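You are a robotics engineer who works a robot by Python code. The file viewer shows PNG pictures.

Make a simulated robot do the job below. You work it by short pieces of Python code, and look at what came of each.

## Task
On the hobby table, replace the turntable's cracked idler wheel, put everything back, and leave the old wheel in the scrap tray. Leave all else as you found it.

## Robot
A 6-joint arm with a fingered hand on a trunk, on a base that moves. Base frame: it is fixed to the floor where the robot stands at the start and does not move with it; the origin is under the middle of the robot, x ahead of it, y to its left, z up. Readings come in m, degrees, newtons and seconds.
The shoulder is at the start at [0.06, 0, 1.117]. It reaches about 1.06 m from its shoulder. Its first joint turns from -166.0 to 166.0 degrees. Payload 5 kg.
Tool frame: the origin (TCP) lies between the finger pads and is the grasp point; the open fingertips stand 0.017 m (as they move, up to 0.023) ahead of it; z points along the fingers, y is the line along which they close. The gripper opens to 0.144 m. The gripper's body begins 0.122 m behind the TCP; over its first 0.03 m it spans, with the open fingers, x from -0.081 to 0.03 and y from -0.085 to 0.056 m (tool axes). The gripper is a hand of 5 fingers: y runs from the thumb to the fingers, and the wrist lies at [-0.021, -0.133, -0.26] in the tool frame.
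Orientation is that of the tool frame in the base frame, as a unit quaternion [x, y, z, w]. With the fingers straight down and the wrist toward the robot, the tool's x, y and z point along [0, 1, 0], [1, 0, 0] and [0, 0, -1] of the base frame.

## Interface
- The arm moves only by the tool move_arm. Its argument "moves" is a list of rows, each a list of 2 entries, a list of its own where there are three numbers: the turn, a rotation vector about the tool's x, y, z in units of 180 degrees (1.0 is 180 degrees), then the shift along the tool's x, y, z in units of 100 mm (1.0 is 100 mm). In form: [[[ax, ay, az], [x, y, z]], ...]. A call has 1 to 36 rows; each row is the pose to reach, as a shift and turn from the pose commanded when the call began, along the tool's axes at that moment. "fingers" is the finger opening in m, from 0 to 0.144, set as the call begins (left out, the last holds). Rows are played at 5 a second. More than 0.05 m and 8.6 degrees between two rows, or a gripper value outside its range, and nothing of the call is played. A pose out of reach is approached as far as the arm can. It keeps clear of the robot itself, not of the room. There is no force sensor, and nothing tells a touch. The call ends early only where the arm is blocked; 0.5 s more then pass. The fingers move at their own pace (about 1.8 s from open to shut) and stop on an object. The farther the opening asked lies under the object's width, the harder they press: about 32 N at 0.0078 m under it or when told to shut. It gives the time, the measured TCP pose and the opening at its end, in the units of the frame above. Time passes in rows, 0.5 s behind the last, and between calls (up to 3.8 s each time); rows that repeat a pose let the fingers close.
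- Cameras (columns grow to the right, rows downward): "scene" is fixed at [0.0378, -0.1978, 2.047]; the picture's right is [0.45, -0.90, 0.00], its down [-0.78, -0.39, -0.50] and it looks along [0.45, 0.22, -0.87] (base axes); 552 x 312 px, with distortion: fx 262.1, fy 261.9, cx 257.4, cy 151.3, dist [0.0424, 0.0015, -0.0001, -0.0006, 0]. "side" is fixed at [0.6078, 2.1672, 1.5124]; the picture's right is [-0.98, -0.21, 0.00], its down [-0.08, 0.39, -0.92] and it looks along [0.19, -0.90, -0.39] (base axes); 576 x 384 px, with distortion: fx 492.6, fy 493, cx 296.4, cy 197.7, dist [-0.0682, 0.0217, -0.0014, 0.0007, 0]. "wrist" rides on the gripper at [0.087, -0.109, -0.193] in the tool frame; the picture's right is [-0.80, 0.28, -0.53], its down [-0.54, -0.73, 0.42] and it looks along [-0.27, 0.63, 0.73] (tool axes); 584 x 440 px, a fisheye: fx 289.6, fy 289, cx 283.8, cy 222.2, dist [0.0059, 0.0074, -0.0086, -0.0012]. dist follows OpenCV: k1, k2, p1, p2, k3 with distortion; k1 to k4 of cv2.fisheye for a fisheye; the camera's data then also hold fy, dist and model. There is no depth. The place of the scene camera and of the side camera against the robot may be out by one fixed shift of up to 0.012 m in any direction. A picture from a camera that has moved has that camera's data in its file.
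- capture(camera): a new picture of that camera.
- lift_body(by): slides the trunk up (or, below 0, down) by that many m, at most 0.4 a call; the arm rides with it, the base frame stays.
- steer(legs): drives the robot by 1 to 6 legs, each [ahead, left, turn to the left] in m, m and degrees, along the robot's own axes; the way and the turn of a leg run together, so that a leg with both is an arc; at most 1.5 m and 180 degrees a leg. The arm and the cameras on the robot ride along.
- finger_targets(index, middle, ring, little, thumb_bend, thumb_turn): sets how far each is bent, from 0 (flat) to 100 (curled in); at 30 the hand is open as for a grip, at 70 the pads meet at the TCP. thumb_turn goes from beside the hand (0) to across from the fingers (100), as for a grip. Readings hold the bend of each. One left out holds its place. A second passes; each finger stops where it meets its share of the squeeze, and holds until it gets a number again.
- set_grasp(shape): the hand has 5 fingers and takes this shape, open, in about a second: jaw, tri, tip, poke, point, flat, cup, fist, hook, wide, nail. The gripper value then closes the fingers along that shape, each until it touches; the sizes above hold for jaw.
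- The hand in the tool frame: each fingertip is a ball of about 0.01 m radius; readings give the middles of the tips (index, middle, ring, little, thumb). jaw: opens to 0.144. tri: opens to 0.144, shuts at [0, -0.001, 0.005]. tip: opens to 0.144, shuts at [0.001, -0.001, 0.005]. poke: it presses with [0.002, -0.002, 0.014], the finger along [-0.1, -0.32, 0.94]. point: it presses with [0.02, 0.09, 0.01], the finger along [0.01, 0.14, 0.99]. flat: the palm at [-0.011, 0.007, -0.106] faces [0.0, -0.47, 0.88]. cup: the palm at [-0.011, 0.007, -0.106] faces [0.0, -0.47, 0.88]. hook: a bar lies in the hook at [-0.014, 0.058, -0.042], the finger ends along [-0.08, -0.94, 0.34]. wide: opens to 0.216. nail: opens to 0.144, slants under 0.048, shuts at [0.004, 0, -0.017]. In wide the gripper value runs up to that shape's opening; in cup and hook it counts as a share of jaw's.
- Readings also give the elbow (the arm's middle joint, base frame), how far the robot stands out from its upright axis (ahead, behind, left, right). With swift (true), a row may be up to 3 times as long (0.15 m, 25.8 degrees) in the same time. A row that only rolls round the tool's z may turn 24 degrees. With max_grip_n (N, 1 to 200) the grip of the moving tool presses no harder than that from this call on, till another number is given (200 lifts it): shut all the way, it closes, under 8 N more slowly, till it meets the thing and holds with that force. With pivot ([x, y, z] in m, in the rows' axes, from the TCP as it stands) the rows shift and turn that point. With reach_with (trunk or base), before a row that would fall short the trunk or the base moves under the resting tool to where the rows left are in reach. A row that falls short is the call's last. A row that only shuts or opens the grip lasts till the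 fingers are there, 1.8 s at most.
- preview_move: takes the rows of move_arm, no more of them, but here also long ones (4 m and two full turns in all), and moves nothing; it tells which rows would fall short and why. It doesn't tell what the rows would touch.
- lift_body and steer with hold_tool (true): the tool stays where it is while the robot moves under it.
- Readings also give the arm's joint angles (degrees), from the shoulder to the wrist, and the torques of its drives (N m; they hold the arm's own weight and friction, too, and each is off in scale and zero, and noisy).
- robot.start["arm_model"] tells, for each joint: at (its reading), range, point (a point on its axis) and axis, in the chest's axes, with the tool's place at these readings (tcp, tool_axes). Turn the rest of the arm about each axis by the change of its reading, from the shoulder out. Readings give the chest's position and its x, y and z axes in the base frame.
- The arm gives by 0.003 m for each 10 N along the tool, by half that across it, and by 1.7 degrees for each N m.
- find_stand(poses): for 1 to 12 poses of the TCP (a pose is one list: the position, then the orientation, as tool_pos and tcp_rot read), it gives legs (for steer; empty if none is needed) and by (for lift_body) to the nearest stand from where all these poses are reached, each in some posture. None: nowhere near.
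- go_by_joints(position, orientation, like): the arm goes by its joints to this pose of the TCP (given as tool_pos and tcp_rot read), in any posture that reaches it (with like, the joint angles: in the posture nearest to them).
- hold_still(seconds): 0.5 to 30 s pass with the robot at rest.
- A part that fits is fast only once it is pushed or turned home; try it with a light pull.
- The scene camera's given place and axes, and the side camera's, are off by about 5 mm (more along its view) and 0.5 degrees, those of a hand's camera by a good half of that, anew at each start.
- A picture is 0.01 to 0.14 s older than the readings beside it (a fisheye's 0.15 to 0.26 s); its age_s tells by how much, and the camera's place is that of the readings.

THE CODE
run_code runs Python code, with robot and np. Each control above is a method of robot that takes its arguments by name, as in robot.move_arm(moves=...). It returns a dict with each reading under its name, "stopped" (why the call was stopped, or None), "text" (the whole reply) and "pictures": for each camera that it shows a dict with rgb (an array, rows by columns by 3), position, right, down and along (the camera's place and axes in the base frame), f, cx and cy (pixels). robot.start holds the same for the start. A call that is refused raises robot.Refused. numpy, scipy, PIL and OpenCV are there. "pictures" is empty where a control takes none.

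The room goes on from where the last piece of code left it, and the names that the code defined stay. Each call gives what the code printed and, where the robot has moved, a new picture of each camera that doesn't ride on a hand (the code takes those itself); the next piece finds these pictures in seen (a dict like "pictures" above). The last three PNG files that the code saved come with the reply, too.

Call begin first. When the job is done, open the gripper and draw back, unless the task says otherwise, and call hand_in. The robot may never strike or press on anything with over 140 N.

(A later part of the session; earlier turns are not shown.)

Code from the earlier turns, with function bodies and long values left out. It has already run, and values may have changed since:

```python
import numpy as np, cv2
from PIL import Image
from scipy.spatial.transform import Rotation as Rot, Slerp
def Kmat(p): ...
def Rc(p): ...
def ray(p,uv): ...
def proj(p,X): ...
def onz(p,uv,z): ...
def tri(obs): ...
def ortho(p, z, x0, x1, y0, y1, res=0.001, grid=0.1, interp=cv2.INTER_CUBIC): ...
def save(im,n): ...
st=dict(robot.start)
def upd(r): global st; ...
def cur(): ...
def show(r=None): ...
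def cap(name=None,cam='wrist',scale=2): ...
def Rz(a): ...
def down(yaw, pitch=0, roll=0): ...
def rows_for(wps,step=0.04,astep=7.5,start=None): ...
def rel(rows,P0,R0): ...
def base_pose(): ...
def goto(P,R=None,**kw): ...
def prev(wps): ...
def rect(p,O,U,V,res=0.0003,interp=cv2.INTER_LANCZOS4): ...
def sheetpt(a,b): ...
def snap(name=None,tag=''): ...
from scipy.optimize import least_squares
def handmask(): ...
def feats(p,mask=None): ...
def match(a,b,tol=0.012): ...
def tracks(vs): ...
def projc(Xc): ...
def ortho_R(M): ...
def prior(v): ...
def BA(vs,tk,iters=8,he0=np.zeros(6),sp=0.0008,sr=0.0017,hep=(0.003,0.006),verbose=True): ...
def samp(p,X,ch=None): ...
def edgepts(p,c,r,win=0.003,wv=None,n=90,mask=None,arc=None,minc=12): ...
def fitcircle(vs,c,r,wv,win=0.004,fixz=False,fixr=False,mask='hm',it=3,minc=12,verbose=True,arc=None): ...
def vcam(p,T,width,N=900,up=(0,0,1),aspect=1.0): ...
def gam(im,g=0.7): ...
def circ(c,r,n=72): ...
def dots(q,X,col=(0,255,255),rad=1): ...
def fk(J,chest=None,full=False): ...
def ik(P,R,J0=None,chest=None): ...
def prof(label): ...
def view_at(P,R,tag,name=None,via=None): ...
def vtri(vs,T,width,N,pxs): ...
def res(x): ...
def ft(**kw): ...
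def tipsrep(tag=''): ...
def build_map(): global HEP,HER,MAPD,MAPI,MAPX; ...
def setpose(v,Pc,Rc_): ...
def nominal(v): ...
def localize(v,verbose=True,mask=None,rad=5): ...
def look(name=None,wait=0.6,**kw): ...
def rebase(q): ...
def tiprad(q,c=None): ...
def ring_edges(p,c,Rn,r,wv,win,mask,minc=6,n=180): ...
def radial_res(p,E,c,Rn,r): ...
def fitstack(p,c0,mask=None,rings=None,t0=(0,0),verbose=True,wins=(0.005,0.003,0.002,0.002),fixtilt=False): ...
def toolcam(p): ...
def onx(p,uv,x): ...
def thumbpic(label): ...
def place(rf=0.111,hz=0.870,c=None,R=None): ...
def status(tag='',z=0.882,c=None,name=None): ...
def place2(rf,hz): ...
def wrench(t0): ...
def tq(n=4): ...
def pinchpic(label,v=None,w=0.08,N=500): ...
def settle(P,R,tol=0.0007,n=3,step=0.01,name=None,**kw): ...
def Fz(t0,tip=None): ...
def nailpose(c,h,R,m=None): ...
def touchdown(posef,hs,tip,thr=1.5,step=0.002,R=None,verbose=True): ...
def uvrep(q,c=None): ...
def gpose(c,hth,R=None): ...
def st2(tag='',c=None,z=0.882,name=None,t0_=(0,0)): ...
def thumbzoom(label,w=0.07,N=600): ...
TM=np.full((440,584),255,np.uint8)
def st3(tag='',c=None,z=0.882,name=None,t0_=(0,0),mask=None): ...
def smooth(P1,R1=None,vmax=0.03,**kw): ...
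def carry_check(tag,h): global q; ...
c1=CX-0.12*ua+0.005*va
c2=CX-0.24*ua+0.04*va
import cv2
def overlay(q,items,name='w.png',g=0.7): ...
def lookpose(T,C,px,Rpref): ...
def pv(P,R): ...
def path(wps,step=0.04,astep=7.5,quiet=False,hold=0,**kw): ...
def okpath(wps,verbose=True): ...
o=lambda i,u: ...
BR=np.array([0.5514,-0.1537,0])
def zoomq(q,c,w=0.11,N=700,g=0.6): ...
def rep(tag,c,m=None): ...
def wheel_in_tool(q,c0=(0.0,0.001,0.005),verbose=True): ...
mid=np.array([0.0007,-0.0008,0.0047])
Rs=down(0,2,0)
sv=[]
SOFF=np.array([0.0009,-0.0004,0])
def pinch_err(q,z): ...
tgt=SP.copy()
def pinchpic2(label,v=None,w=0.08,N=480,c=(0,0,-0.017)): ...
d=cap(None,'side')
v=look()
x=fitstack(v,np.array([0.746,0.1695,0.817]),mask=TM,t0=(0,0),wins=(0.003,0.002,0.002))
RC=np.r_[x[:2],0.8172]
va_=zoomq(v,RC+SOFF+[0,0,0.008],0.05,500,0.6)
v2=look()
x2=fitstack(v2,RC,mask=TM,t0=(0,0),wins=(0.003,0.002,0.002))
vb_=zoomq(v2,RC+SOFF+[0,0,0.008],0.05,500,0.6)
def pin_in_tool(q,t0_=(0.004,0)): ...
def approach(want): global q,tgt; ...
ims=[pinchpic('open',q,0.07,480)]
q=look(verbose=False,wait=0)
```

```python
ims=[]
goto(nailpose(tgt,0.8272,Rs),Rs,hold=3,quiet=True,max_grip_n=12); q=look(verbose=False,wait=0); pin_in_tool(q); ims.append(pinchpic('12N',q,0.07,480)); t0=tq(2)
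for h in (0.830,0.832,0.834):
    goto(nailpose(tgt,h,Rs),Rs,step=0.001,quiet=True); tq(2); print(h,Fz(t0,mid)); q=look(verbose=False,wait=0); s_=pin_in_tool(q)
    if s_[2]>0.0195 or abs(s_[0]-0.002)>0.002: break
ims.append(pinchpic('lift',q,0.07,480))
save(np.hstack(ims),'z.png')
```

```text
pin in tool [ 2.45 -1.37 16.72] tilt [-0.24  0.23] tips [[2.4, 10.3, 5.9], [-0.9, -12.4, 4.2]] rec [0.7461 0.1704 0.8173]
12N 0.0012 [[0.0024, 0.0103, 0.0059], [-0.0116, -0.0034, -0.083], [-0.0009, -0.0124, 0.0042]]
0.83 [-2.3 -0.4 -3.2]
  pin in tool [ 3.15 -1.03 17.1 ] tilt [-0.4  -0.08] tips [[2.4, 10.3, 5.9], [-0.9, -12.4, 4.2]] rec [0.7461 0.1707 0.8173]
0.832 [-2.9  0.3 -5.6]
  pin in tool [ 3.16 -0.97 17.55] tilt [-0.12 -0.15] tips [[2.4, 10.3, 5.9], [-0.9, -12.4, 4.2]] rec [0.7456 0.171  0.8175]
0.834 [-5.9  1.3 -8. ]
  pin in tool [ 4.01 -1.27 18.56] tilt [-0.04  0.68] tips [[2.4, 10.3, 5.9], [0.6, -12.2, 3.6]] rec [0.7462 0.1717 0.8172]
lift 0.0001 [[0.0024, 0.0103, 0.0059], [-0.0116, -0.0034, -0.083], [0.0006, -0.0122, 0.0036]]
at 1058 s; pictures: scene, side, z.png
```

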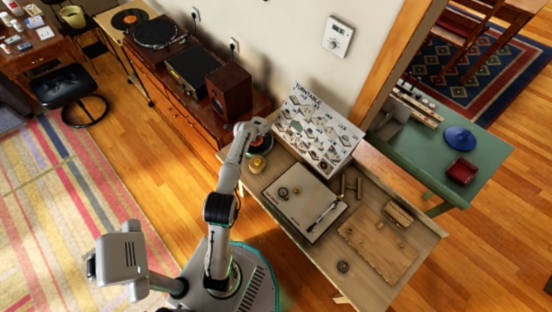

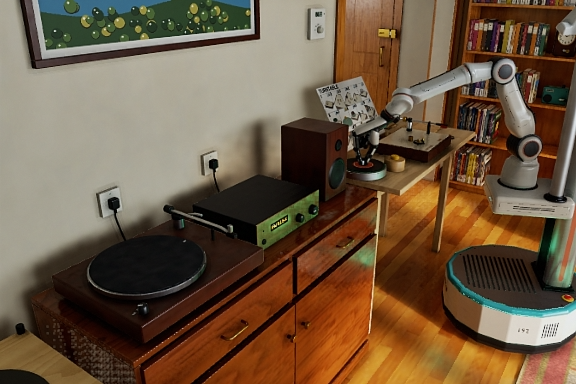

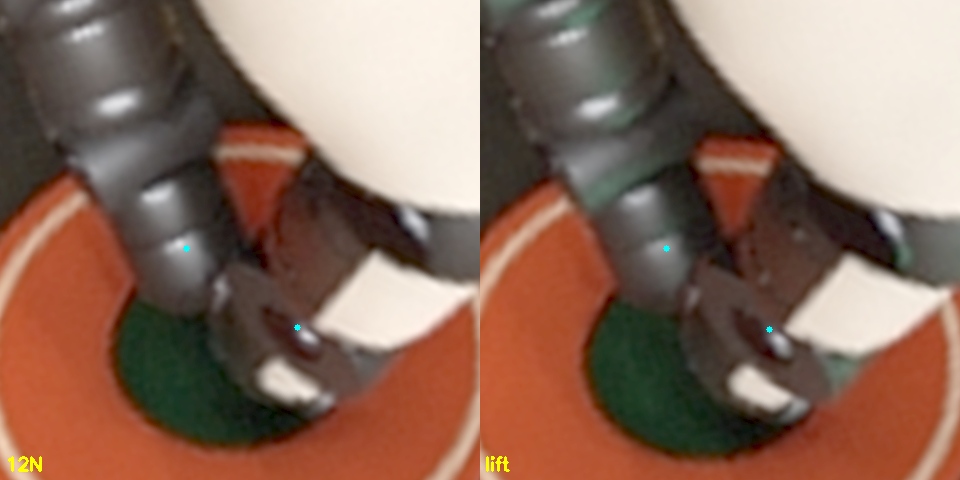

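```python
goto(nailpose(tgt,0.8305,Rs),Rs,step=0.001,quiet=True)
goto(nailpose(tgt,0.8305,Rs),Rs,hold=3,quiet=True,max_grip_n=3,fingers=0.011)
def centre(want,h=0.831,n=5):
    global q
    for k in range(n):
        goto(nailpose(tgt,h,Rs),Rs,step=0.002,hold=1,quiet=True); q=look(verbose=False,wait=0); s_=pin_in_tool(q); e=s_[:2]-want
        if abs(e[0])<0.00025 and abs(e[1])<0.0007: break
        tgt[1]+=0.8*e[0]; tgt[0]+=0.8*e[1]
centre(np.array([0.0012,-0.0012]))
ims=[pinchpic('open',q,0.07,480)]
goto(nailpose(tgt,0.8298,Rs),Rs,hold=6,quiet=True,fingers=0.0,max_grip_n=3); q=look(verbose=False,wait=0); pin_in_tool(q)
goto(nailpose(tgt,0.8265,Rs),Rs,step=0.001,quiet=True); q=look(verbose=False,wait=0); pin_in_tool(q); ims.append(pinchpic('3N',q,0.07,480))
for N in (7,11):
    goto(nailpose(tgt,0.8265,Rs),Rs,hold=2,quiet=True,max_grip_n=N); q=look(verbose=False,wait=0); print(N,end=''); pin_in_tool(q)
ims.append(pinchpic('11N',q,0.07,480))
save(np.hstack(ims),'z.png')
```

```text
pin in tool [ 3.33 -0.88 17.66] tilt [0.36 0.22] tips [[2.5, 16.8, 6.5], [1.2, -17.1, 4.3]] rec [0.7454 0.1716 0.8173]
  pin in tool [ 1.46 -1.47 18.  ] tilt [ 0.2  -0.19] tips [[2.5, 16.8, 6.5], [-0.1, -15.7, 5.2]] rec [0.7451 0.1718 0.8174]
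  pin in tool [ 1.45 -1.49 18.05] tilt [ 0.33 -0.06] tips [[2.5, 16.8, 6.5], [-0.1, -15.7, 5.2]] rec [0.7447 0.1722 0.8174]
open 0.0076 [[0.0025, 0.0168, 0.0065], [-0.0115, -0.0057, -0.0694], [-0.0001, -0.0157, 0.0052]]
  pin in tool [ 1.59 -1.34 16.77] tilt [ 0.29 -0.28] tips [[2.6, 10.5, 5.8], [0.4, -13.4, 3.7]] rec [0.7452 0.1715 0.817 ]
  pin in tool [ 1.76 -1.69 16.28] tilt [0.56 0.44] tips [[2.6, 10.5, 5.8], [0.4, -13.4, 3.7]] rec [0.7454 0.172  0.8172]
3N 0.0021 [[0.0026, 0.0105, 0.0058], [-0.0139, -0.0045, -0.0752], [0.0004, -0.0134, 0.0037]]
7  pin in tool [ 1.98 -1.37 15.94] tilt [0.27 0.38] tips [[2.4, 10.1, 6.3], [-0.9, -13.2, 3.7]] rec [0.745  0.1724 0.8177]
11  pin in tool [ 1.91 -1.47 16.02] tilt [0.27 0.28] tips [[2.4, 10.1, 6.3], [-0.9, -13.2, 3.7]] rec [0.7456 0.1721 0.8176]
11N 0.0013 [[0.0024, 0.0101, 0.0063], [-0.0117, -0.0037, -0.0829], [-0.0009, -0.0132, 0.0037]]
at 1068 s; pictures: scene, side, z.png
```

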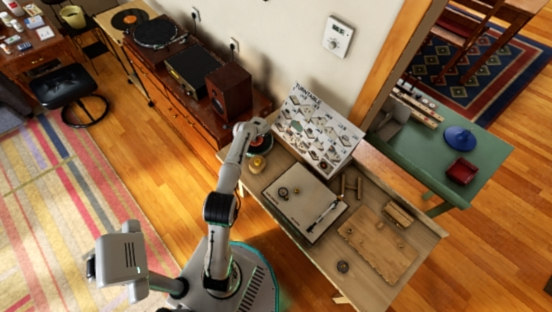

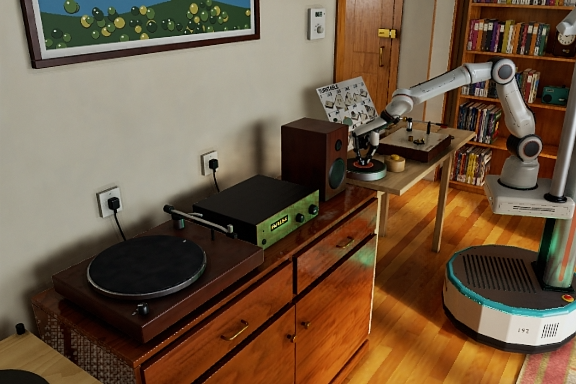

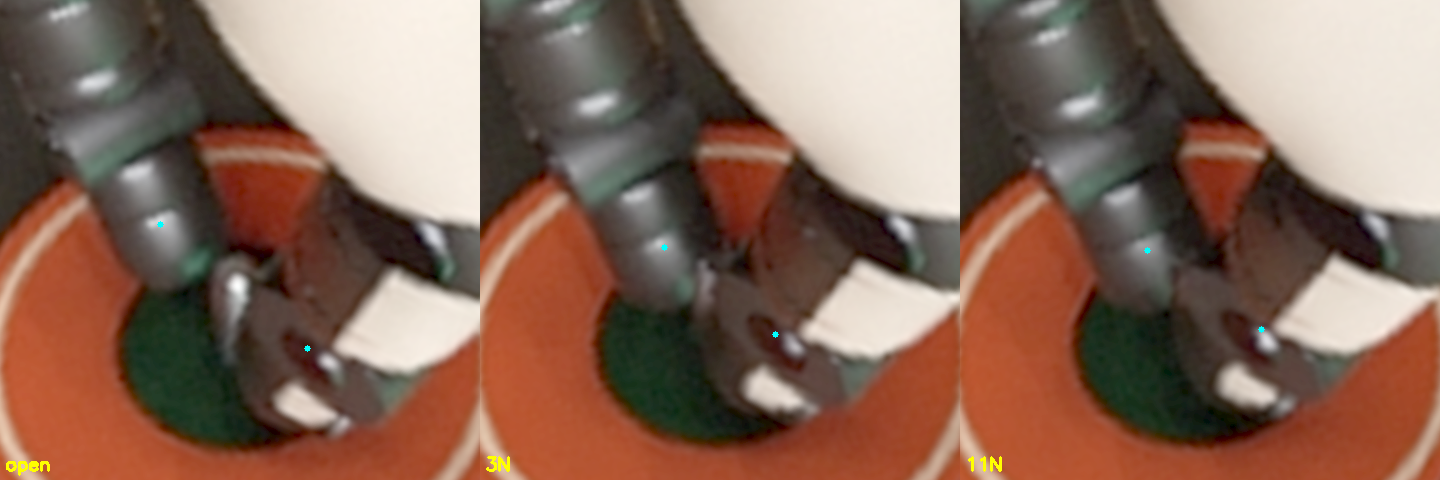

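```python
ims=[]; okg=True
for N in (14,17):
    goto(nailpose(tgt,0.8268,Rs),Rs,hold=2,quiet=True,max_grip_n=N); q=look(verbose=False,wait=0); print(N,end=''); s_=pin_in_tool(q)
    if abs(s_[0]-0.0017)>0.0015: okg=False; break
ims.append(pinchpic('%dN'%N,q,0.07,480)); t0=tq(2)
if okg:
  for h in (0.830,0.832,0.834,0.836,0.838):
    goto(nailpose(tgt,h,Rs),Rs,step=0.001,quiet=True); tq(2); print(h,Fz(t0,mid),end=''); q=look(verbose=False,wait=0)
    RC[2]=max(0.8172,(q['T'][0]+q['T'][1].apply([0,0,0.0175]))[2]); s_=pin_in_tool(q)
    if s_[2]>0.0195 or abs(s_[0]-0.0017)>0.002: break
  ims.append(pinchpic('lift',q,0.07,480))
save(np.hstack(ims),'z.png')
```

```text
14  pin in tool [ 2.09 -1.43 15.87] tilt [0.27 0.69] tips [[2.4, 10.1, 6.3], [-0.1, -11.5, 3.9]] rec [0.7454 0.1717 0.8174]
17  pin in tool [ 2.22 -1.33 15.94] tilt [0.07 0.69] tips [[3.3, 9.7, 6.0], [-0.1, -11.5, 3.9]] rec [0.7458 0.1722 0.8175]
17N 0.0001 [[0.0033, 0.0097, 0.006], [-0.0117, -0.0037, -0.0829], [-0.0001, -0.0115, 0.0039]]
0.83 [-3.1  2.9 -5.4]  pin in tool [ 2.6  -1.4  16.68] tilt [-0.13  0.58] tips [[3.3, 9.7, 6.0], [1.0, -12.1, 4.5]] rec [0.7463 0.1728 0.8172]
0.832 [-3.5  2.5 -8. ]  pin in tool [ 3.05 -1.34 16.99] tilt [0.33 0.85] tips [[3.3, 9.7, 6.0], [1.0, -12.1, 4.5]] rec [0.7453 0.1734 0.8176]
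0.834 [-4.3  2.9 -8. ]  pin in tool [-0.99 -0.6  19.78] tilt [ 1.78 -0.82] tips [[3.3, 9.7, 6.0], [2.4, -11.8, 4.2]] rec [0.7467 0.1694 0.8174]
lift 0.0003 [[0.0033, 0.0097, 0.006], [-0.0117, -0.0037, -0.0829], [0.0024, -0.0118, 0.0042]]
at 1076 s; pictures: scene, side, z.png
```

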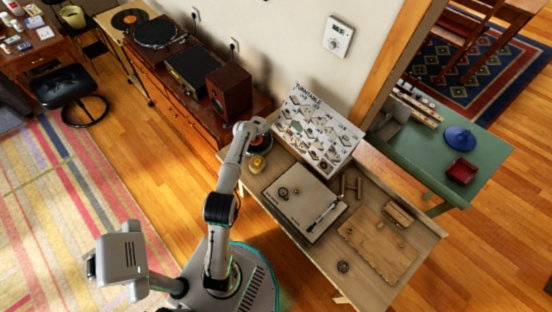

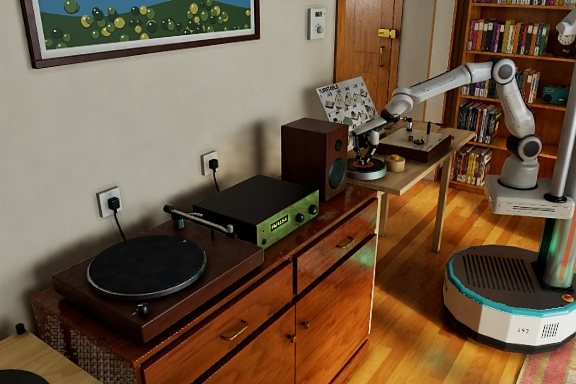

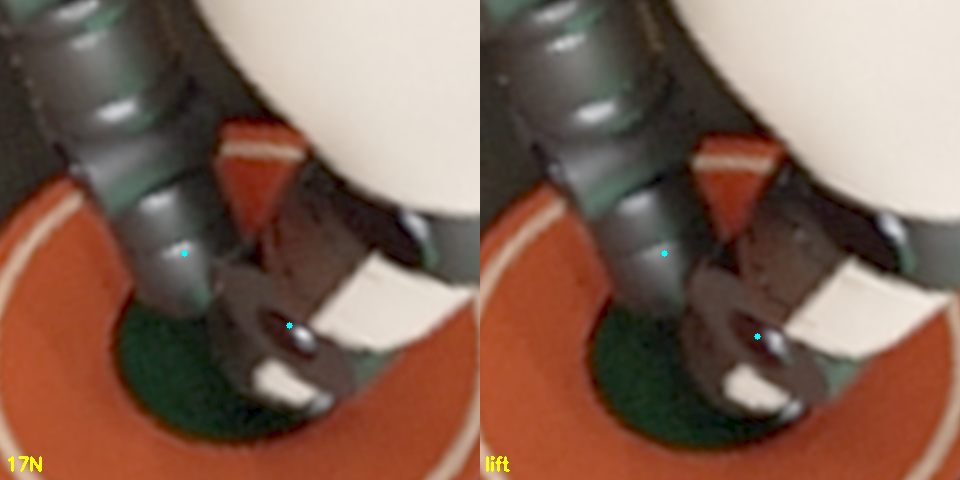

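```python
def pin_hang(q,g=(0.003,-0.002,0.0175),t0_=(0.004,0.01),verbose=True):
    c=q['T'][0]+q['T'][1].apply(g)
    x=fitstack(q,c,mask=TM,t0=t0_,wins=(0.005,0.003,0.002,0.002),verbose=False); q['stack']=x
    s_=q['T'][1].inv().apply(x[:3]+SOFF-q['T'][0])
    if verbose: print('  t %.0f'%st['time_s'],'pin in tool',(s_*1000).round(2),'tilt',np.degrees(x[3:]).round(2),'tips',(q['tips'][[0,4]]*1000).round(1).tolist(),'rec',x[:3].round(4))
    return s_
pin_hang(q)
for k in range(3):
    q=look(verbose=False,wait=1.5); pin_hang(q)
overlay(q,[])
```

```text
t 1076 pin in tool [ 3.58 -1.56 17.  ] tilt [0.54 2.34] tips [[3.3, 9.7, 6.0], [2.4, -11.8, 4.2]] rec [0.7457 0.174  0.8202]
  t 1078 pin in tool [ 3.56 -1.55 16.95] tilt [0.41 2.21] tips [[3.3, 9.7, 6.0], [2.4, -11.8, 4.2]] rec [0.7456 0.1738 0.8202]
  t 1079 pin in tool [ 3.56 -1.56 16.97] tilt [0.52 2.22] tips [[3.3, 9.7, 6.0], [2.4, -11.8, 4.2]] rec [0.7456 0.1739 0.8201]
  t 1081 pin in tool [ 3.62 -1.54 17.26] tilt [0.65 2.07] tips [[4.1, 10.2, 5.9], [2.4, -11.8, 4.2]] rec [0.7457 0.1738 0.8198]
at 1081 s; pictures: scene, side, w.png
```

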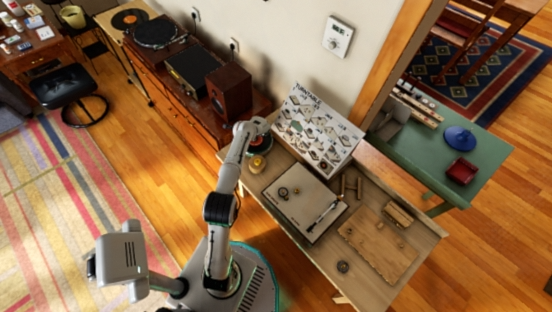

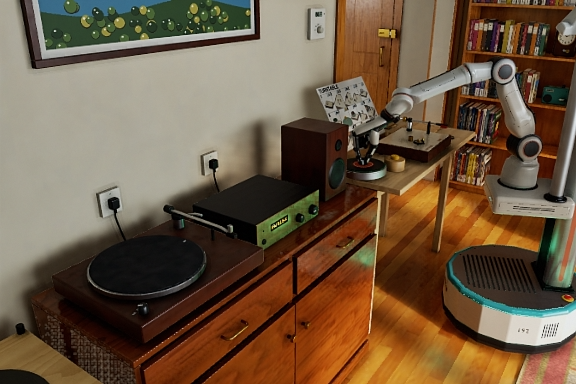

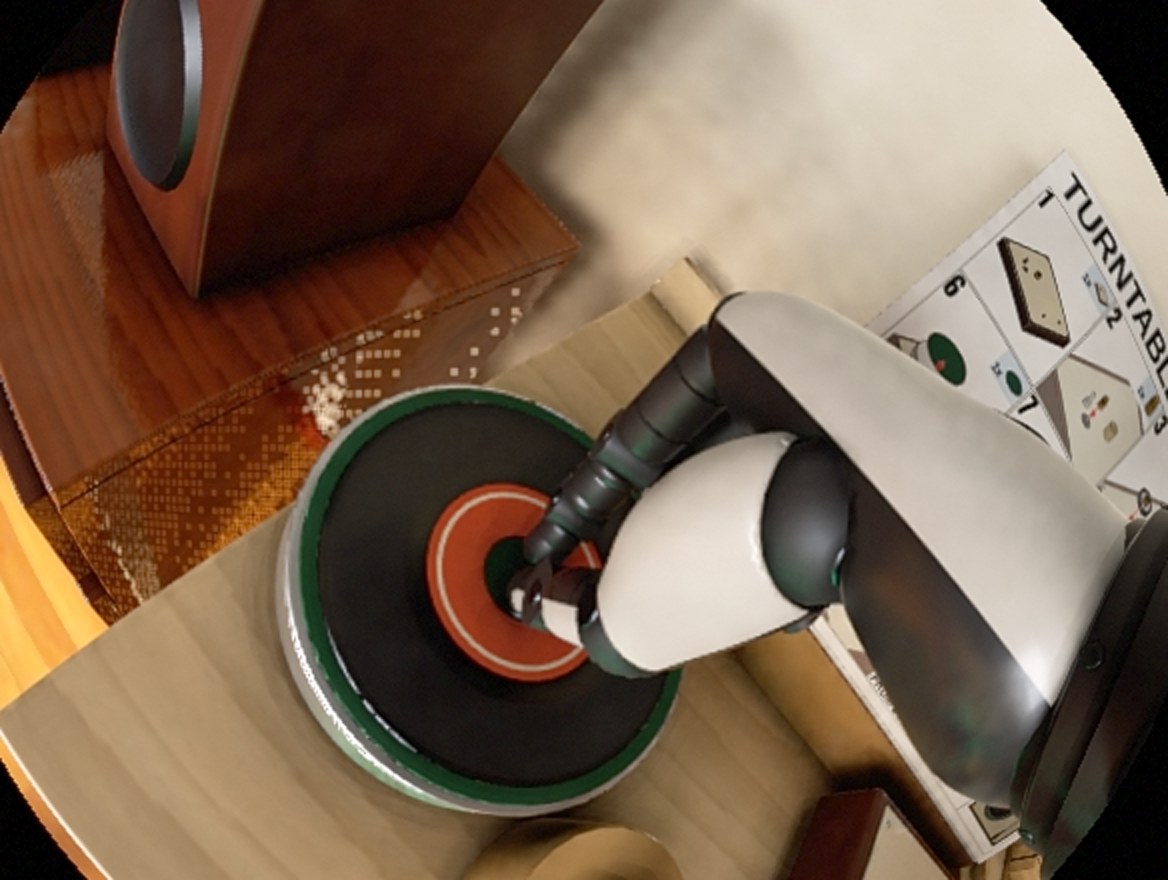

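```python
goto(nailpose(tgt,0.8375,Rs),Rs,step=0.0007,quiet=True)
for k in range(5):
    q=look(verbose=False,wait=1.5 if k else 0); s_=pin_hang(q,t0_=q['stack'][3:] if 'stack' in q else (0.008,0.035))
tq(2); print(Fz(t0,mid))
save(pinchpic('hang',q,0.07,600),'z.png')
```

```text
t 1082 pin in tool [ 3.65 -1.58 17.27] tilt [0.68 2.43] tips [[4.1, 10.2, 5.9], [2.4, -11.8, 4.2]] rec [0.7453 0.1741 0.8225]
  t 1084 pin in tool [ 3.79 -1.54 17.18] tilt [0.74 2.6 ] tips [[4.1, 10.2, 5.9], [2.4, -11.8, 4.2]] rec [0.7452 0.1739 0.8232]
  t 1085 pin in tool [ 3.77 -1.52 17.17] tilt [0.65 2.47] tips [[4.1, 10.2, 5.9], [2.4, -11.8, 4.2]] rec [0.7451 0.174  0.8232]
  t 1087 pin in tool [ 3.74 -1.5  17.24] tilt [0.59 2.45] tips [[4.1, 10.2, 5.9], [2.4, -11.8, 4.2]] rec [0.7452 0.174  0.8232]
  t 1088 pin in tool [ 4.44 -1.19 17.66] tilt [0.77 1.3 ] tips [[4.1, 10.2, 5.9], [3.7, -10.9, 5.5]] rec [0.7454 0.1746 0.8227]
[-4.4  2.9 -7.9]
hang 0.0 [[0.0041, 0.0102, 0.0059], [-0.0117, -0.0037, -0.0829], [0.0037, -0.0109, 0.0055]]
at 1089 s; pictures: scene, side, z.png
```

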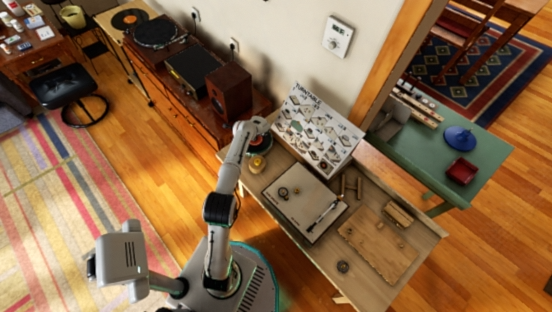

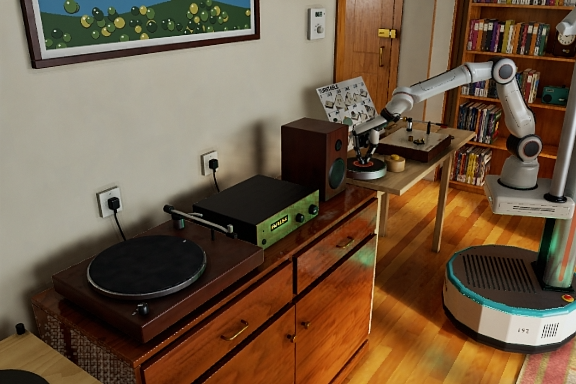

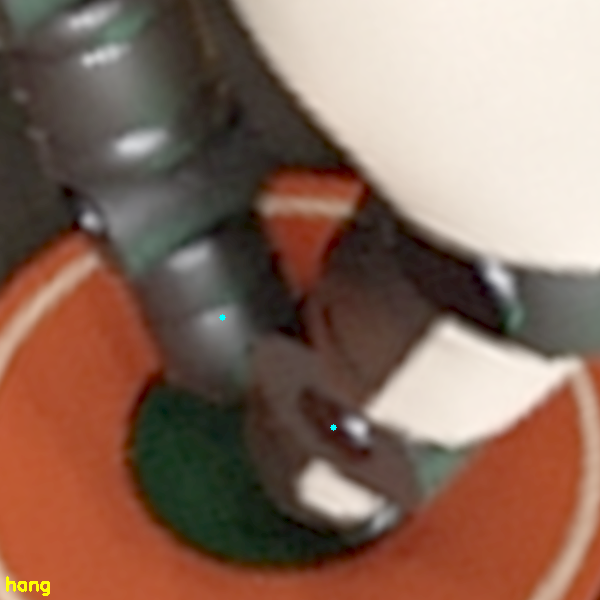

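```python
for k in range(8):
    t_=q['stack'][3:]; q=look(verbose=False,wait=2); s_=pin_hang(q,g=(0.0045,-0.002,0.0177),t0_=t_)
save(pinchpic('hang',q,0.07,600),'z.png')
```

```text
t 1091 pin in tool [ 4.25 -1.13 17.54] tilt [0.37 1.42] tips [[4.1, 10.2, 5.9], [2.5, -11.8, 3.5]] rec [0.7455 0.1741 0.8228]
  t 1093 pin in tool [ 3.94 -1.18 17.52] tilt [0.67 1.7 ] tips [[4.1, 10.2, 5.9], [1.8, -11.7, 3.8]] rec [0.7455 0.1738 0.8228]
  t 1095 pin in tool [ 3.92 -1.15 17.57] tilt [0.8  1.58] tips [[4.1, 10.2, 5.9], [1.8, -11.7, 3.8]] rec [0.7455 0.174  0.8228]
  t 1097 pin in tool [ 3.91 -1.15 17.55] tilt [0.65 1.56] tips [[4.1, 10.2, 5.9], [1.8, -11.7, 3.8]] rec [0.7454 0.174  0.8228]
  t 1099 pin in tool [ 3.92 -1.16 17.53] tilt [0.67 1.58] tips [[4.1, 10.2, 5.9], [1.8, -11.7, 3.8]] rec [0.7454 0.1741 0.8229]
  t 1101 pin in tool [ 3.93 -1.17 17.54] tilt [0.7  1.59] tips [[4.1, 10.2, 5.9], [1.8, -11.7, 3.8]] rec [0.7455 0.1742 0.8229]
  t 1103 pin in tool [ 3.92 -1.17 17.54] tilt [0.69 1.64] tips [[4.1, 10.2, 5.9], [1.8, -11.7, 3.8]] rec [0.7454 0.174  0.8228]
  t 1105 pin in tool [ 3.9  -1.14 17.59] tilt [0.67 1.55] tips [[4.1, 10.2, 5.9], [1.8, -11.7, 3.8]] rec [0.7455 0.1741 0.8229]
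hang 0.0 [[0.0041, 0.0102, 0.0059], [-0.0117, -0.0037, -0.0829], [0.0018, -0.0117, 0.0038]]
at 1105 s; pictures: scene, side, z.png
```

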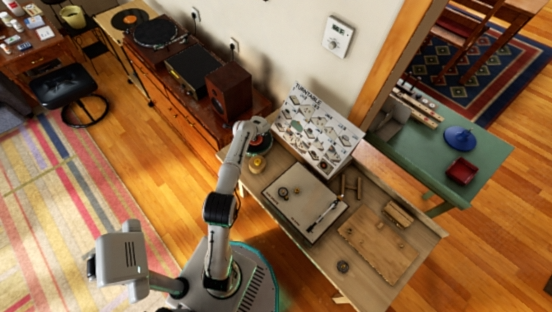

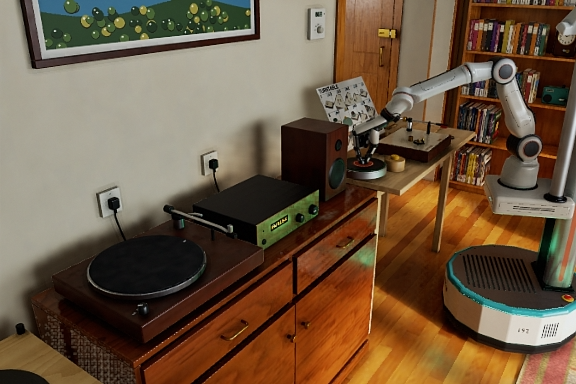

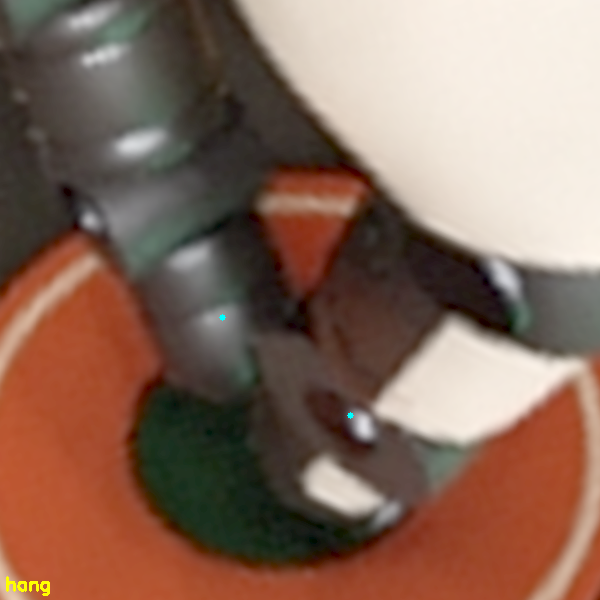

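```python
def chk(tag,wait=0):
    global q
    t_=q['stack'][3:]; g=q['T'][1].inv().apply(q['stack'][:3]-q['T'][0]); q=look(verbose=False,wait=wait); print(tag,end=''); return pin_hang(q,g=g,t0_=t_)
ref=chk('start')
cA=tgt+[-0.001,0.006,0]
smooth(nailpose(cA,0.8385,Rs),Rs,vmax=0.015); s_=chk('side')
smooth(nailpose(cA,0.846,Rs),Rs,vmax=0.02); s_=chk('up')
smooth(nailpose(cA,0.839,Rs),Rs,vmax=0.02); s_=chk('down')
if np.abs(s_-ref).max()<0.0007:
    smooth(nailpose(cA,0.88,Rs),Rs,vmax=0.025); s_=chk('0.88')
    if np.abs(s_-ref).max()<0.001:
        smooth(nailpose(cA,0.925,Rs),Rs,vmax=0.025); s_=chk('0.925')
overlay(q,[])
```

```text
start  t 1105 pin in tool [ 3.9  -1.14 17.58] tilt [0.63 1.53] tips [[4.1, 10.2, 5.9], [1.8, -11.7, 3.8]] rec [0.7456 0.174  0.8228]
side  t 1107 pin in tool [ 3.89 -1.19 17.48] tilt [0.49 1.82] tips [[4.1, 10.2, 5.9], [1.8, -11.7, 3.8]] rec [0.7452 0.1798 0.8257]
up  t 1108 pin in tool [ 3.94 -1.15 17.57] tilt [0.75 1.54] tips [[4.1, 10.2, 5.9], [1.8, -11.7, 3.8]] rec [0.7448 0.1799 0.8322]
down  t 1109 pin in tool [ 3.89 -1.11 17.63] tilt [0.66 1.41] tips [[4.1, 10.2, 5.9], [1.8, -11.7, 3.8]] rec [0.7445 0.1796 0.8266]
0.88  t 1112 pin in tool [ 3.84 -1.22 17.72] tilt [0.42 1.95] tips [[4.1, 10.2, 5.9], [1.8, -11.7, 3.8]] rec [0.7453 0.1794 0.8656]
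0.925  t 1115 pin in tool [ 3.95 -1.23 17.76] tilt [1.05 1.77] tips [[4.1, 10.2, 5.9], [1.8, -11.7, 3.8]] rec [0.7446 0.18   0.9111]
at 1115 s; pictures: scene, side, w.png
```

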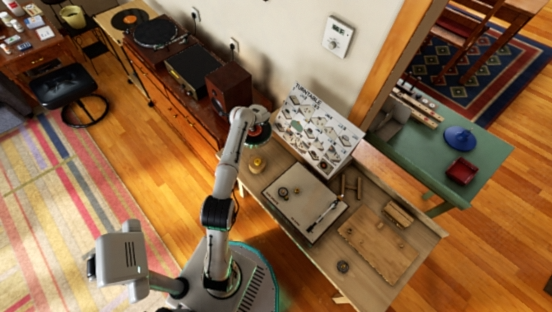

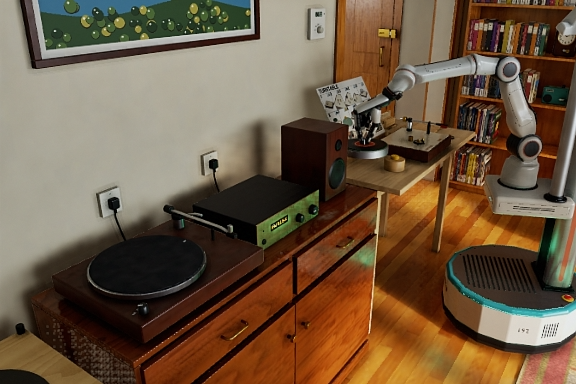

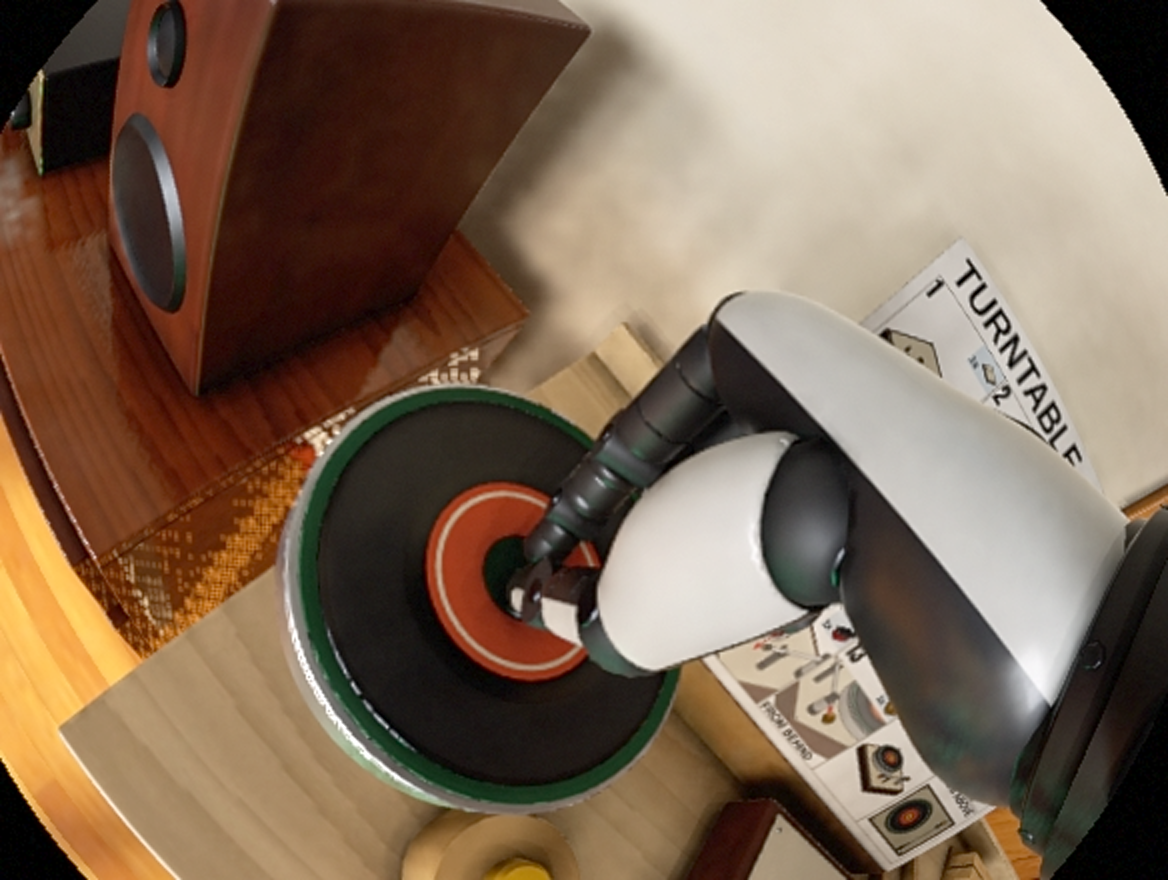

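```python
mid=np.array([0.0039,-0.0012,0.0047]); Rs2=down(0,3.3,0)
smooth(nailpose(c2,0.934,Rs),Rs,vmax=0.03); s_=chk('c2')
if np.abs(s_-ref).max()<0.0012:
    smooth(nailpose(c1,0.934,Rs2),Rs2,vmax=0.03); s_=chk('c1')
    smooth(nailpose(BR,0.934,Rs2),Rs2,vmax=0.03); s_=chk('over',wait=0.6)
overlay(q,[(BR,0.0995,0.846,(255,0,0))])
```

```text
c2  t 1122 pin in tool [ 3.79 -1.31 17.94] tilt [0.63 1.93] tips [[4.1, 10.2, 5.9], [1.8, -11.7, 3.8]] rec [0.6727 0.0565 0.9203]
c1  t 1130 pin in tool [ 3.8  -1.45 18.19] tilt [-0.25  0.71] tips [[4.1, 10.2, 5.9], [3.0, -12.0, 4.4]] rec [ 0.5983 -0.0427  0.9202]
over  t 1138 pin in tool [ 3.91 -1.63 18.17] tilt [-0.11  1.16] tips [[4.1, 10.2, 5.9], [3.0, -12.0, 4.4]] rec [ 0.5515 -0.1528  0.9201]
at 1138 s; pictures: scene, side, w.png
```

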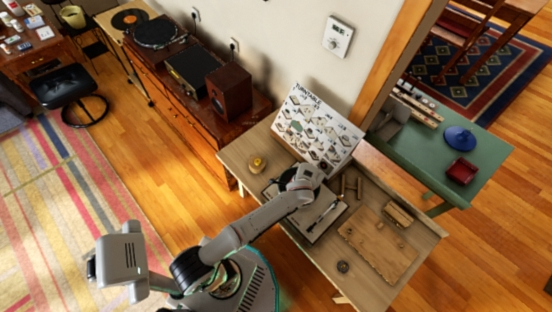

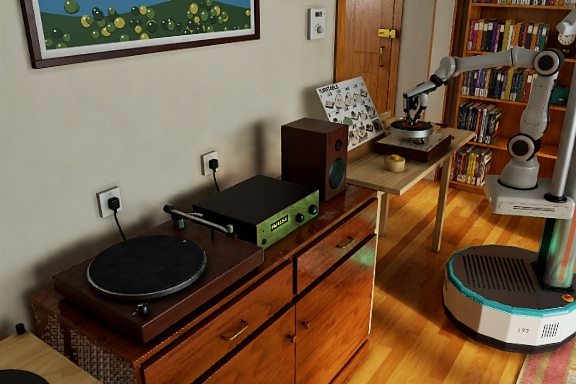

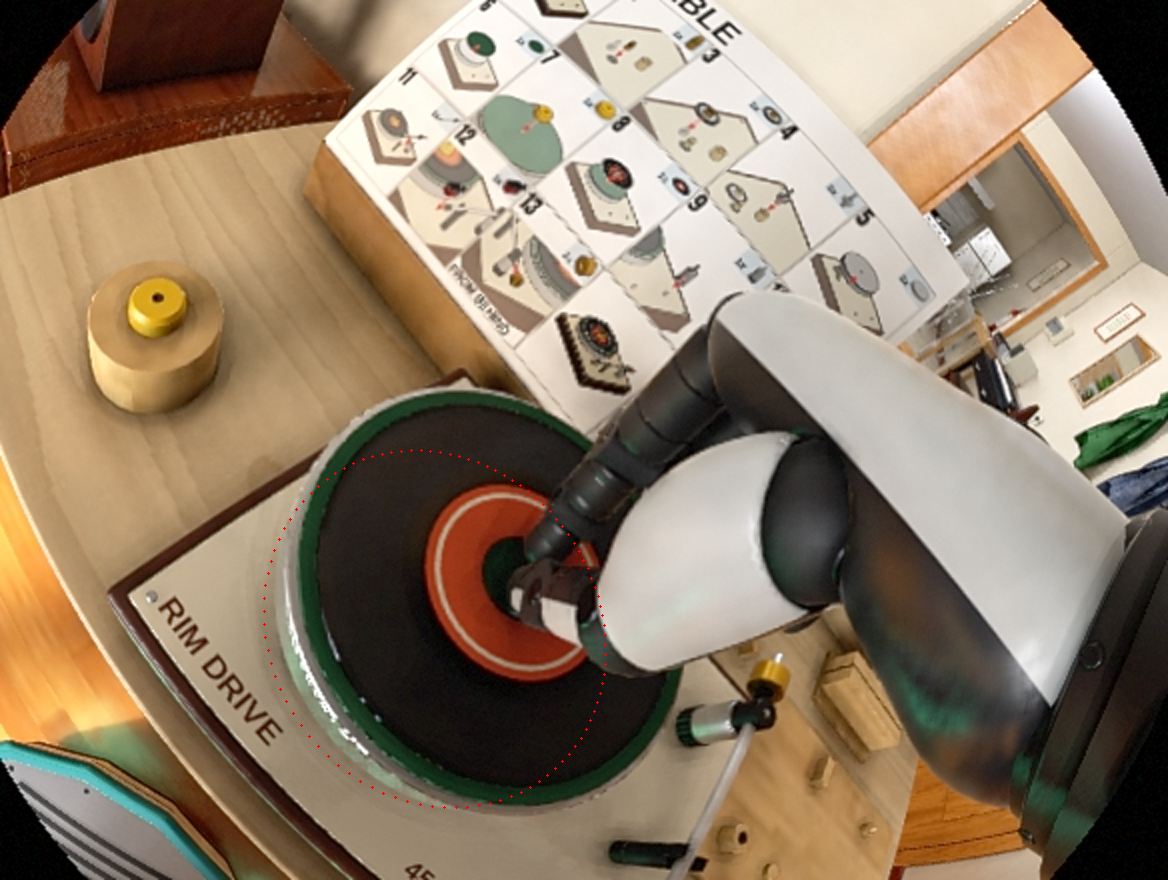

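```python
def mat_off(q):
    x=q['stack']; Rn=Rot.from_rotvec([x[3],x[4],0]); c=x[:3]+Rn.apply([0.001,-0.0005,-0.0018])
    for win in (0.003,0.002):
        E=ring_edges(q,c,Rn,0.0955,(1,0,1),win,TM)
        s=least_squares(lambda d: radial_res(q,E,c+Rn.apply([d[0],d[1],0]),Rn,0.0955)*1000,[0,0],loss='cauchy',f_scale=0.3,x_scale=0.001); c=c+Rn.apply([*s.x,0])
    return c-x[:3],len(E)
print('calib on table',[ (mat_off(v)[0]*1000).round(2) for v in sv])
print('now',mat_off(q))
BT=np.array([0.5514,-0.1538,0])
def pin_end(q):
    x=q['stack']; Rn=Rot.from_rotvec([x[3],x[4],0]); e=x[:3]+SOFF+Rn.apply([0,0,-0.036]); print('     pin end off bearing mm',((e-BT)[:2]*1000).round(2),'z %.4f'%e[2]); return e
tgt=BR.copy()
for h in (0.926,0.920,0.918):
    e=pin_end(q); tgt[:2]-=0.9*(e-BT)[:2]
    smooth(nailpose(tgt,h,Rs2),Rs2,vmax=0.012); s_=chk('h%.3f'%h,wait=0.5)
e=pin_end(q); print(mat_off(q))
```

```text
calib on table [array([ 1.39, -0.91, -1.8 ]), array([ 1.27, -1.22, -1.8 ]), array([ 1.5 , -0.79, -1.8 ]), array([ 1.41, -0.77, -1.81])]
now (array([ 0.0011, -0.0012, -0.0018]), 132)
     pin end off bearing mm [0.26 0.52] z 0.8841
h0.926  t 1140 pin in tool [ 3.95 -1.52 18.28] tilt [0.29 0.83] tips [[4.1, 10.2, 5.9], [3.0, -12.0, 4.4]] rec [ 0.5513 -0.1527  0.9123]
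     pin end off bearing mm [0.26 0.9 ] z 0.8763
h0.920  t 1141 pin in tool [ 3.86 -1.52 18.28] tilt [-0.27  0.8 ] tips [[4.1, 10.2, 5.9], [3.0, -12.0, 4.4]] rec [ 0.5503 -0.1539  0.9065]
     pin end off bearing mm [-0.67 -0.69] z 0.8705
h0.918  t 1143 pin in tool [ 3.89 -1.55 18.34] tilt [0.08 0.82] tips [[4.1, 10.2, 5.9], [3.0, -12.0, 4.4]] rec [ 0.5511 -0.1527  0.9035]
     pin end off bearing mm [0.08 0.71] z 0.8675
(array([ 0.0009, -0.0011, -0.0018]), 132)
at 1143 s; pictures: scene, side
```

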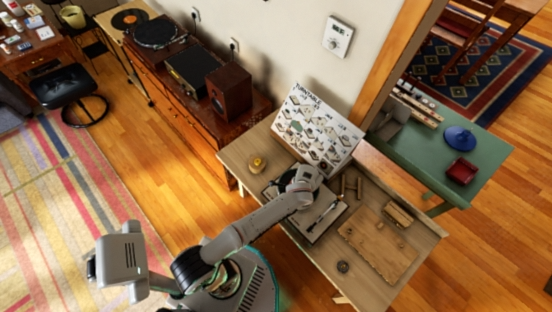

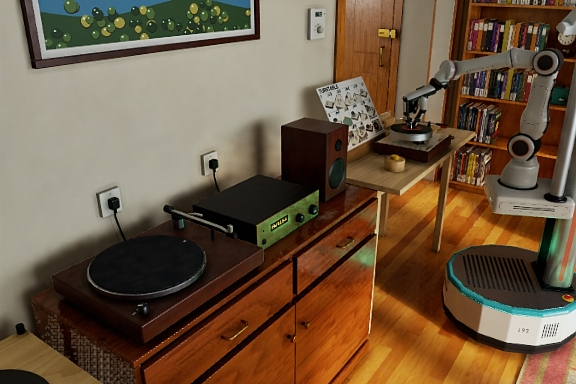

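```python
SOFF=np.array([0.0006,-0.0006,0]); tgt[:2]+=[0.0002,-0.0003]
goto(nailpose(tgt,0.9165,Rs2),Rs2,step=0.001,quiet=True); t0=tq(2); s_=chk('h0.9165'); e=pin_end(q); tl0=q['stack'][3:].copy()
for h in (0.914,0.912,0.910,0.908,0.906,0.904,0.902,0.900,0.898,0.8965):
    tgt[:2]-=0.35*(e-BT)[:2]
    goto(nailpose(tgt,h,Rs2),Rs2,step=0.001,quiet=True); tq(2); F=Fz(t0,mid); s_=chk('h%.4f F %s'%(h,F)); e=pin_end(q)
    if F[2]>2.5 or np.degrees(np.abs(q['stack'][3:]-tl0).max())>1.5 or abs(s_[0]-0.0037)>0.0015: break
hB=h
overlay(q,[(BR,0.0995,0.846,(255,0,0))])
```

```text
h0.9165  t 1145 pin in tool [ 3.33 -1.91 18.25] tilt [0.01 1.15] tips [[4.1, 10.2, 5.9], [2.1, -11.8, 3.5]] rec [ 0.551  -0.153   0.9025]
     pin end off bearing mm [-0.5  0.2] z 0.8665
h0.9140 F [ 0.7  0.1 -0.3]  t 1147 pin in tool [ 3.48 -1.87 18.31] tilt [-0.37  1.14] tips [[4.1, 10.2, 5.9], [2.1, -11.8, 3.5]] rec [ 0.552  -0.1527  0.9002]
     pin end off bearing mm [0.44 0.24] z 0.8642
h0.9120 F [ 0.7 -0.2 -0.1]  t 1149 pin in tool [ 3.63 -1.98 18.21] tilt [0.2  1.38] tips [[4.1, 10.2, 5.9], [2.1, -11.8, 3.5]] rec [ 0.5506 -0.1531  0.8979]
     pin end off bearing mm [-1.03  0.21] z 0.8619
h0.9100 F [ 0.5  0.1 -0.2]  t 1151 pin in tool [ 3.5  -2.11 18.27] tilt [-0.3   1.84] tips [[4.1, 10.2, 5.9], [2.1, -11.8, 3.5]] rec [ 0.5509 -0.153   0.8963]
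     pin end off bearing mm [-1.06  0.02] z 0.8603
h0.9080 F [ 0.4 -0.  -0.3]  t 1153 pin in tool [ 3.67 -2.44 18.15] tilt [0.3  3.14] tips [[4.1, 10.2, 5.9], [2.1, -11.8, 3.5]] rec [ 0.5516 -0.1532  0.8952]
     pin end off bearing mm [-1.14  0.22] z 0.8593
at 1153 s; pictures: scene, side, w.png
```

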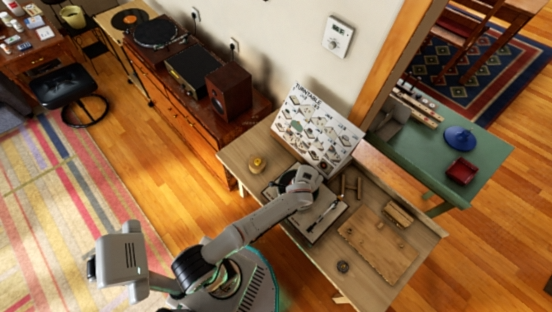

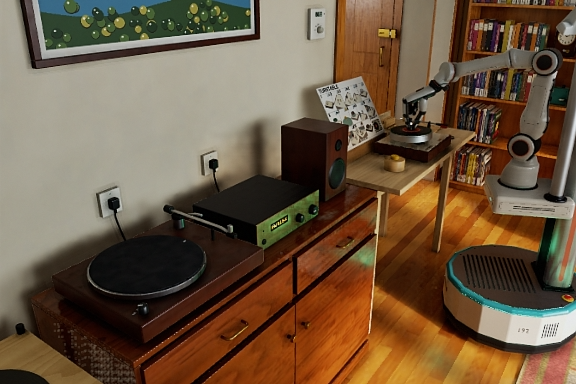

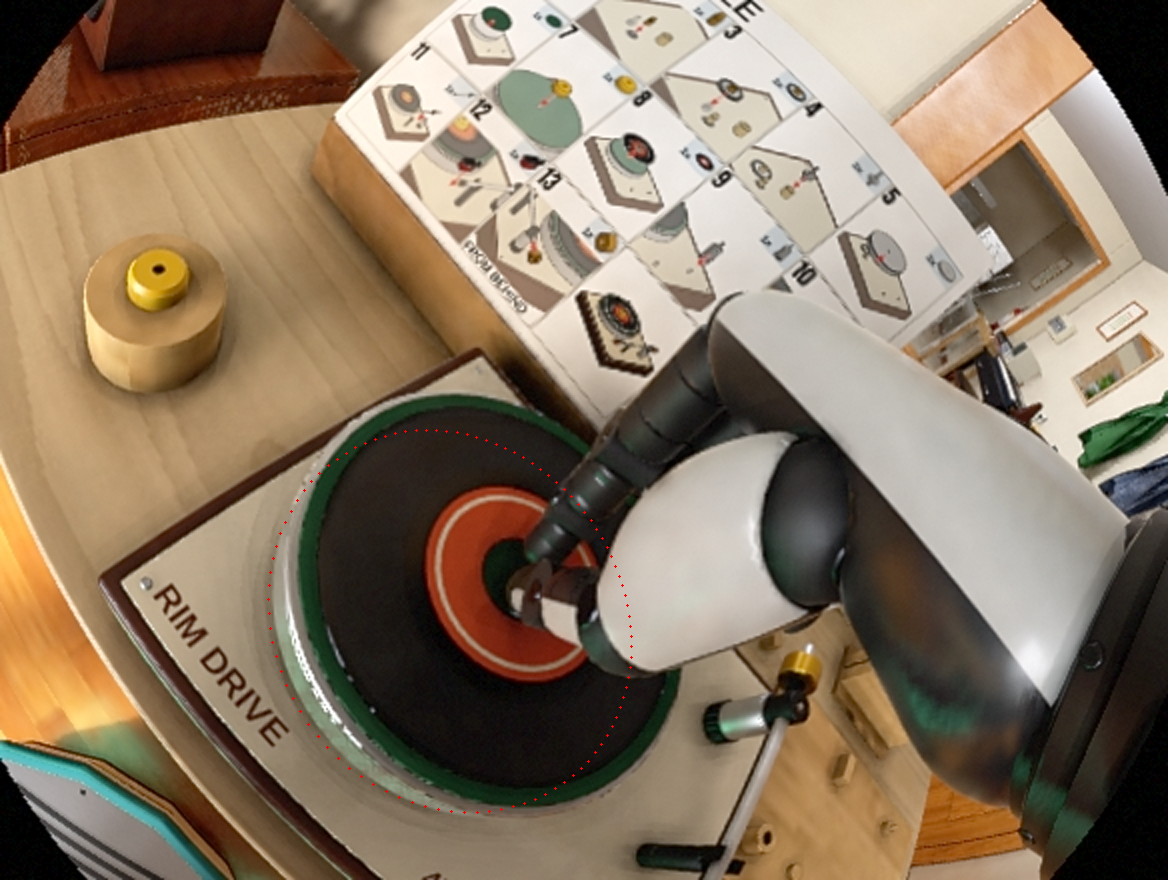

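```python
for dx in (-0.001,-0.001):
    tgt[0]+=dx
    goto(nailpose(tgt,hB,Rs2),Rs2,step=0.001,quiet=True); tq(2); F=Fz(t0,mid); s_=chk('F %s'%F); e=pin_end(q); print('   tcp',q['T'][0].round(4))
    if np.degrees(q['stack'][4])<1.2: break
```

```text
F [ 0.5 -0.1 -0.2]  t 1154 pin in tool [ 3.7  -2.28 18.25] tilt [0.47 2.58] tips [[4.1, 10.2, 5.9], [2.1, -11.8, 3.5]] rec [ 0.5512 -0.1534  0.8946]
     pin end off bearing mm [-1.21  0.14] z 0.8587
   tcp [ 0.553  -0.1576  0.913 ]
F [ 0.4 -0.2  0. ]  t 1156 pin in tool [ 3.75 -1.98 18.33] tilt [0.67 1.61] tips [[4.1, 10.2, 5.9], [2.1, -11.8, 3.5]] rec [ 0.5502 -0.1539  0.8943]
     pin end off bearing mm [-1.59 -0.31] z 0.8583
   tcp [ 0.5518 -0.1583  0.9127]
at 1156 s; pictures: scene, side
```

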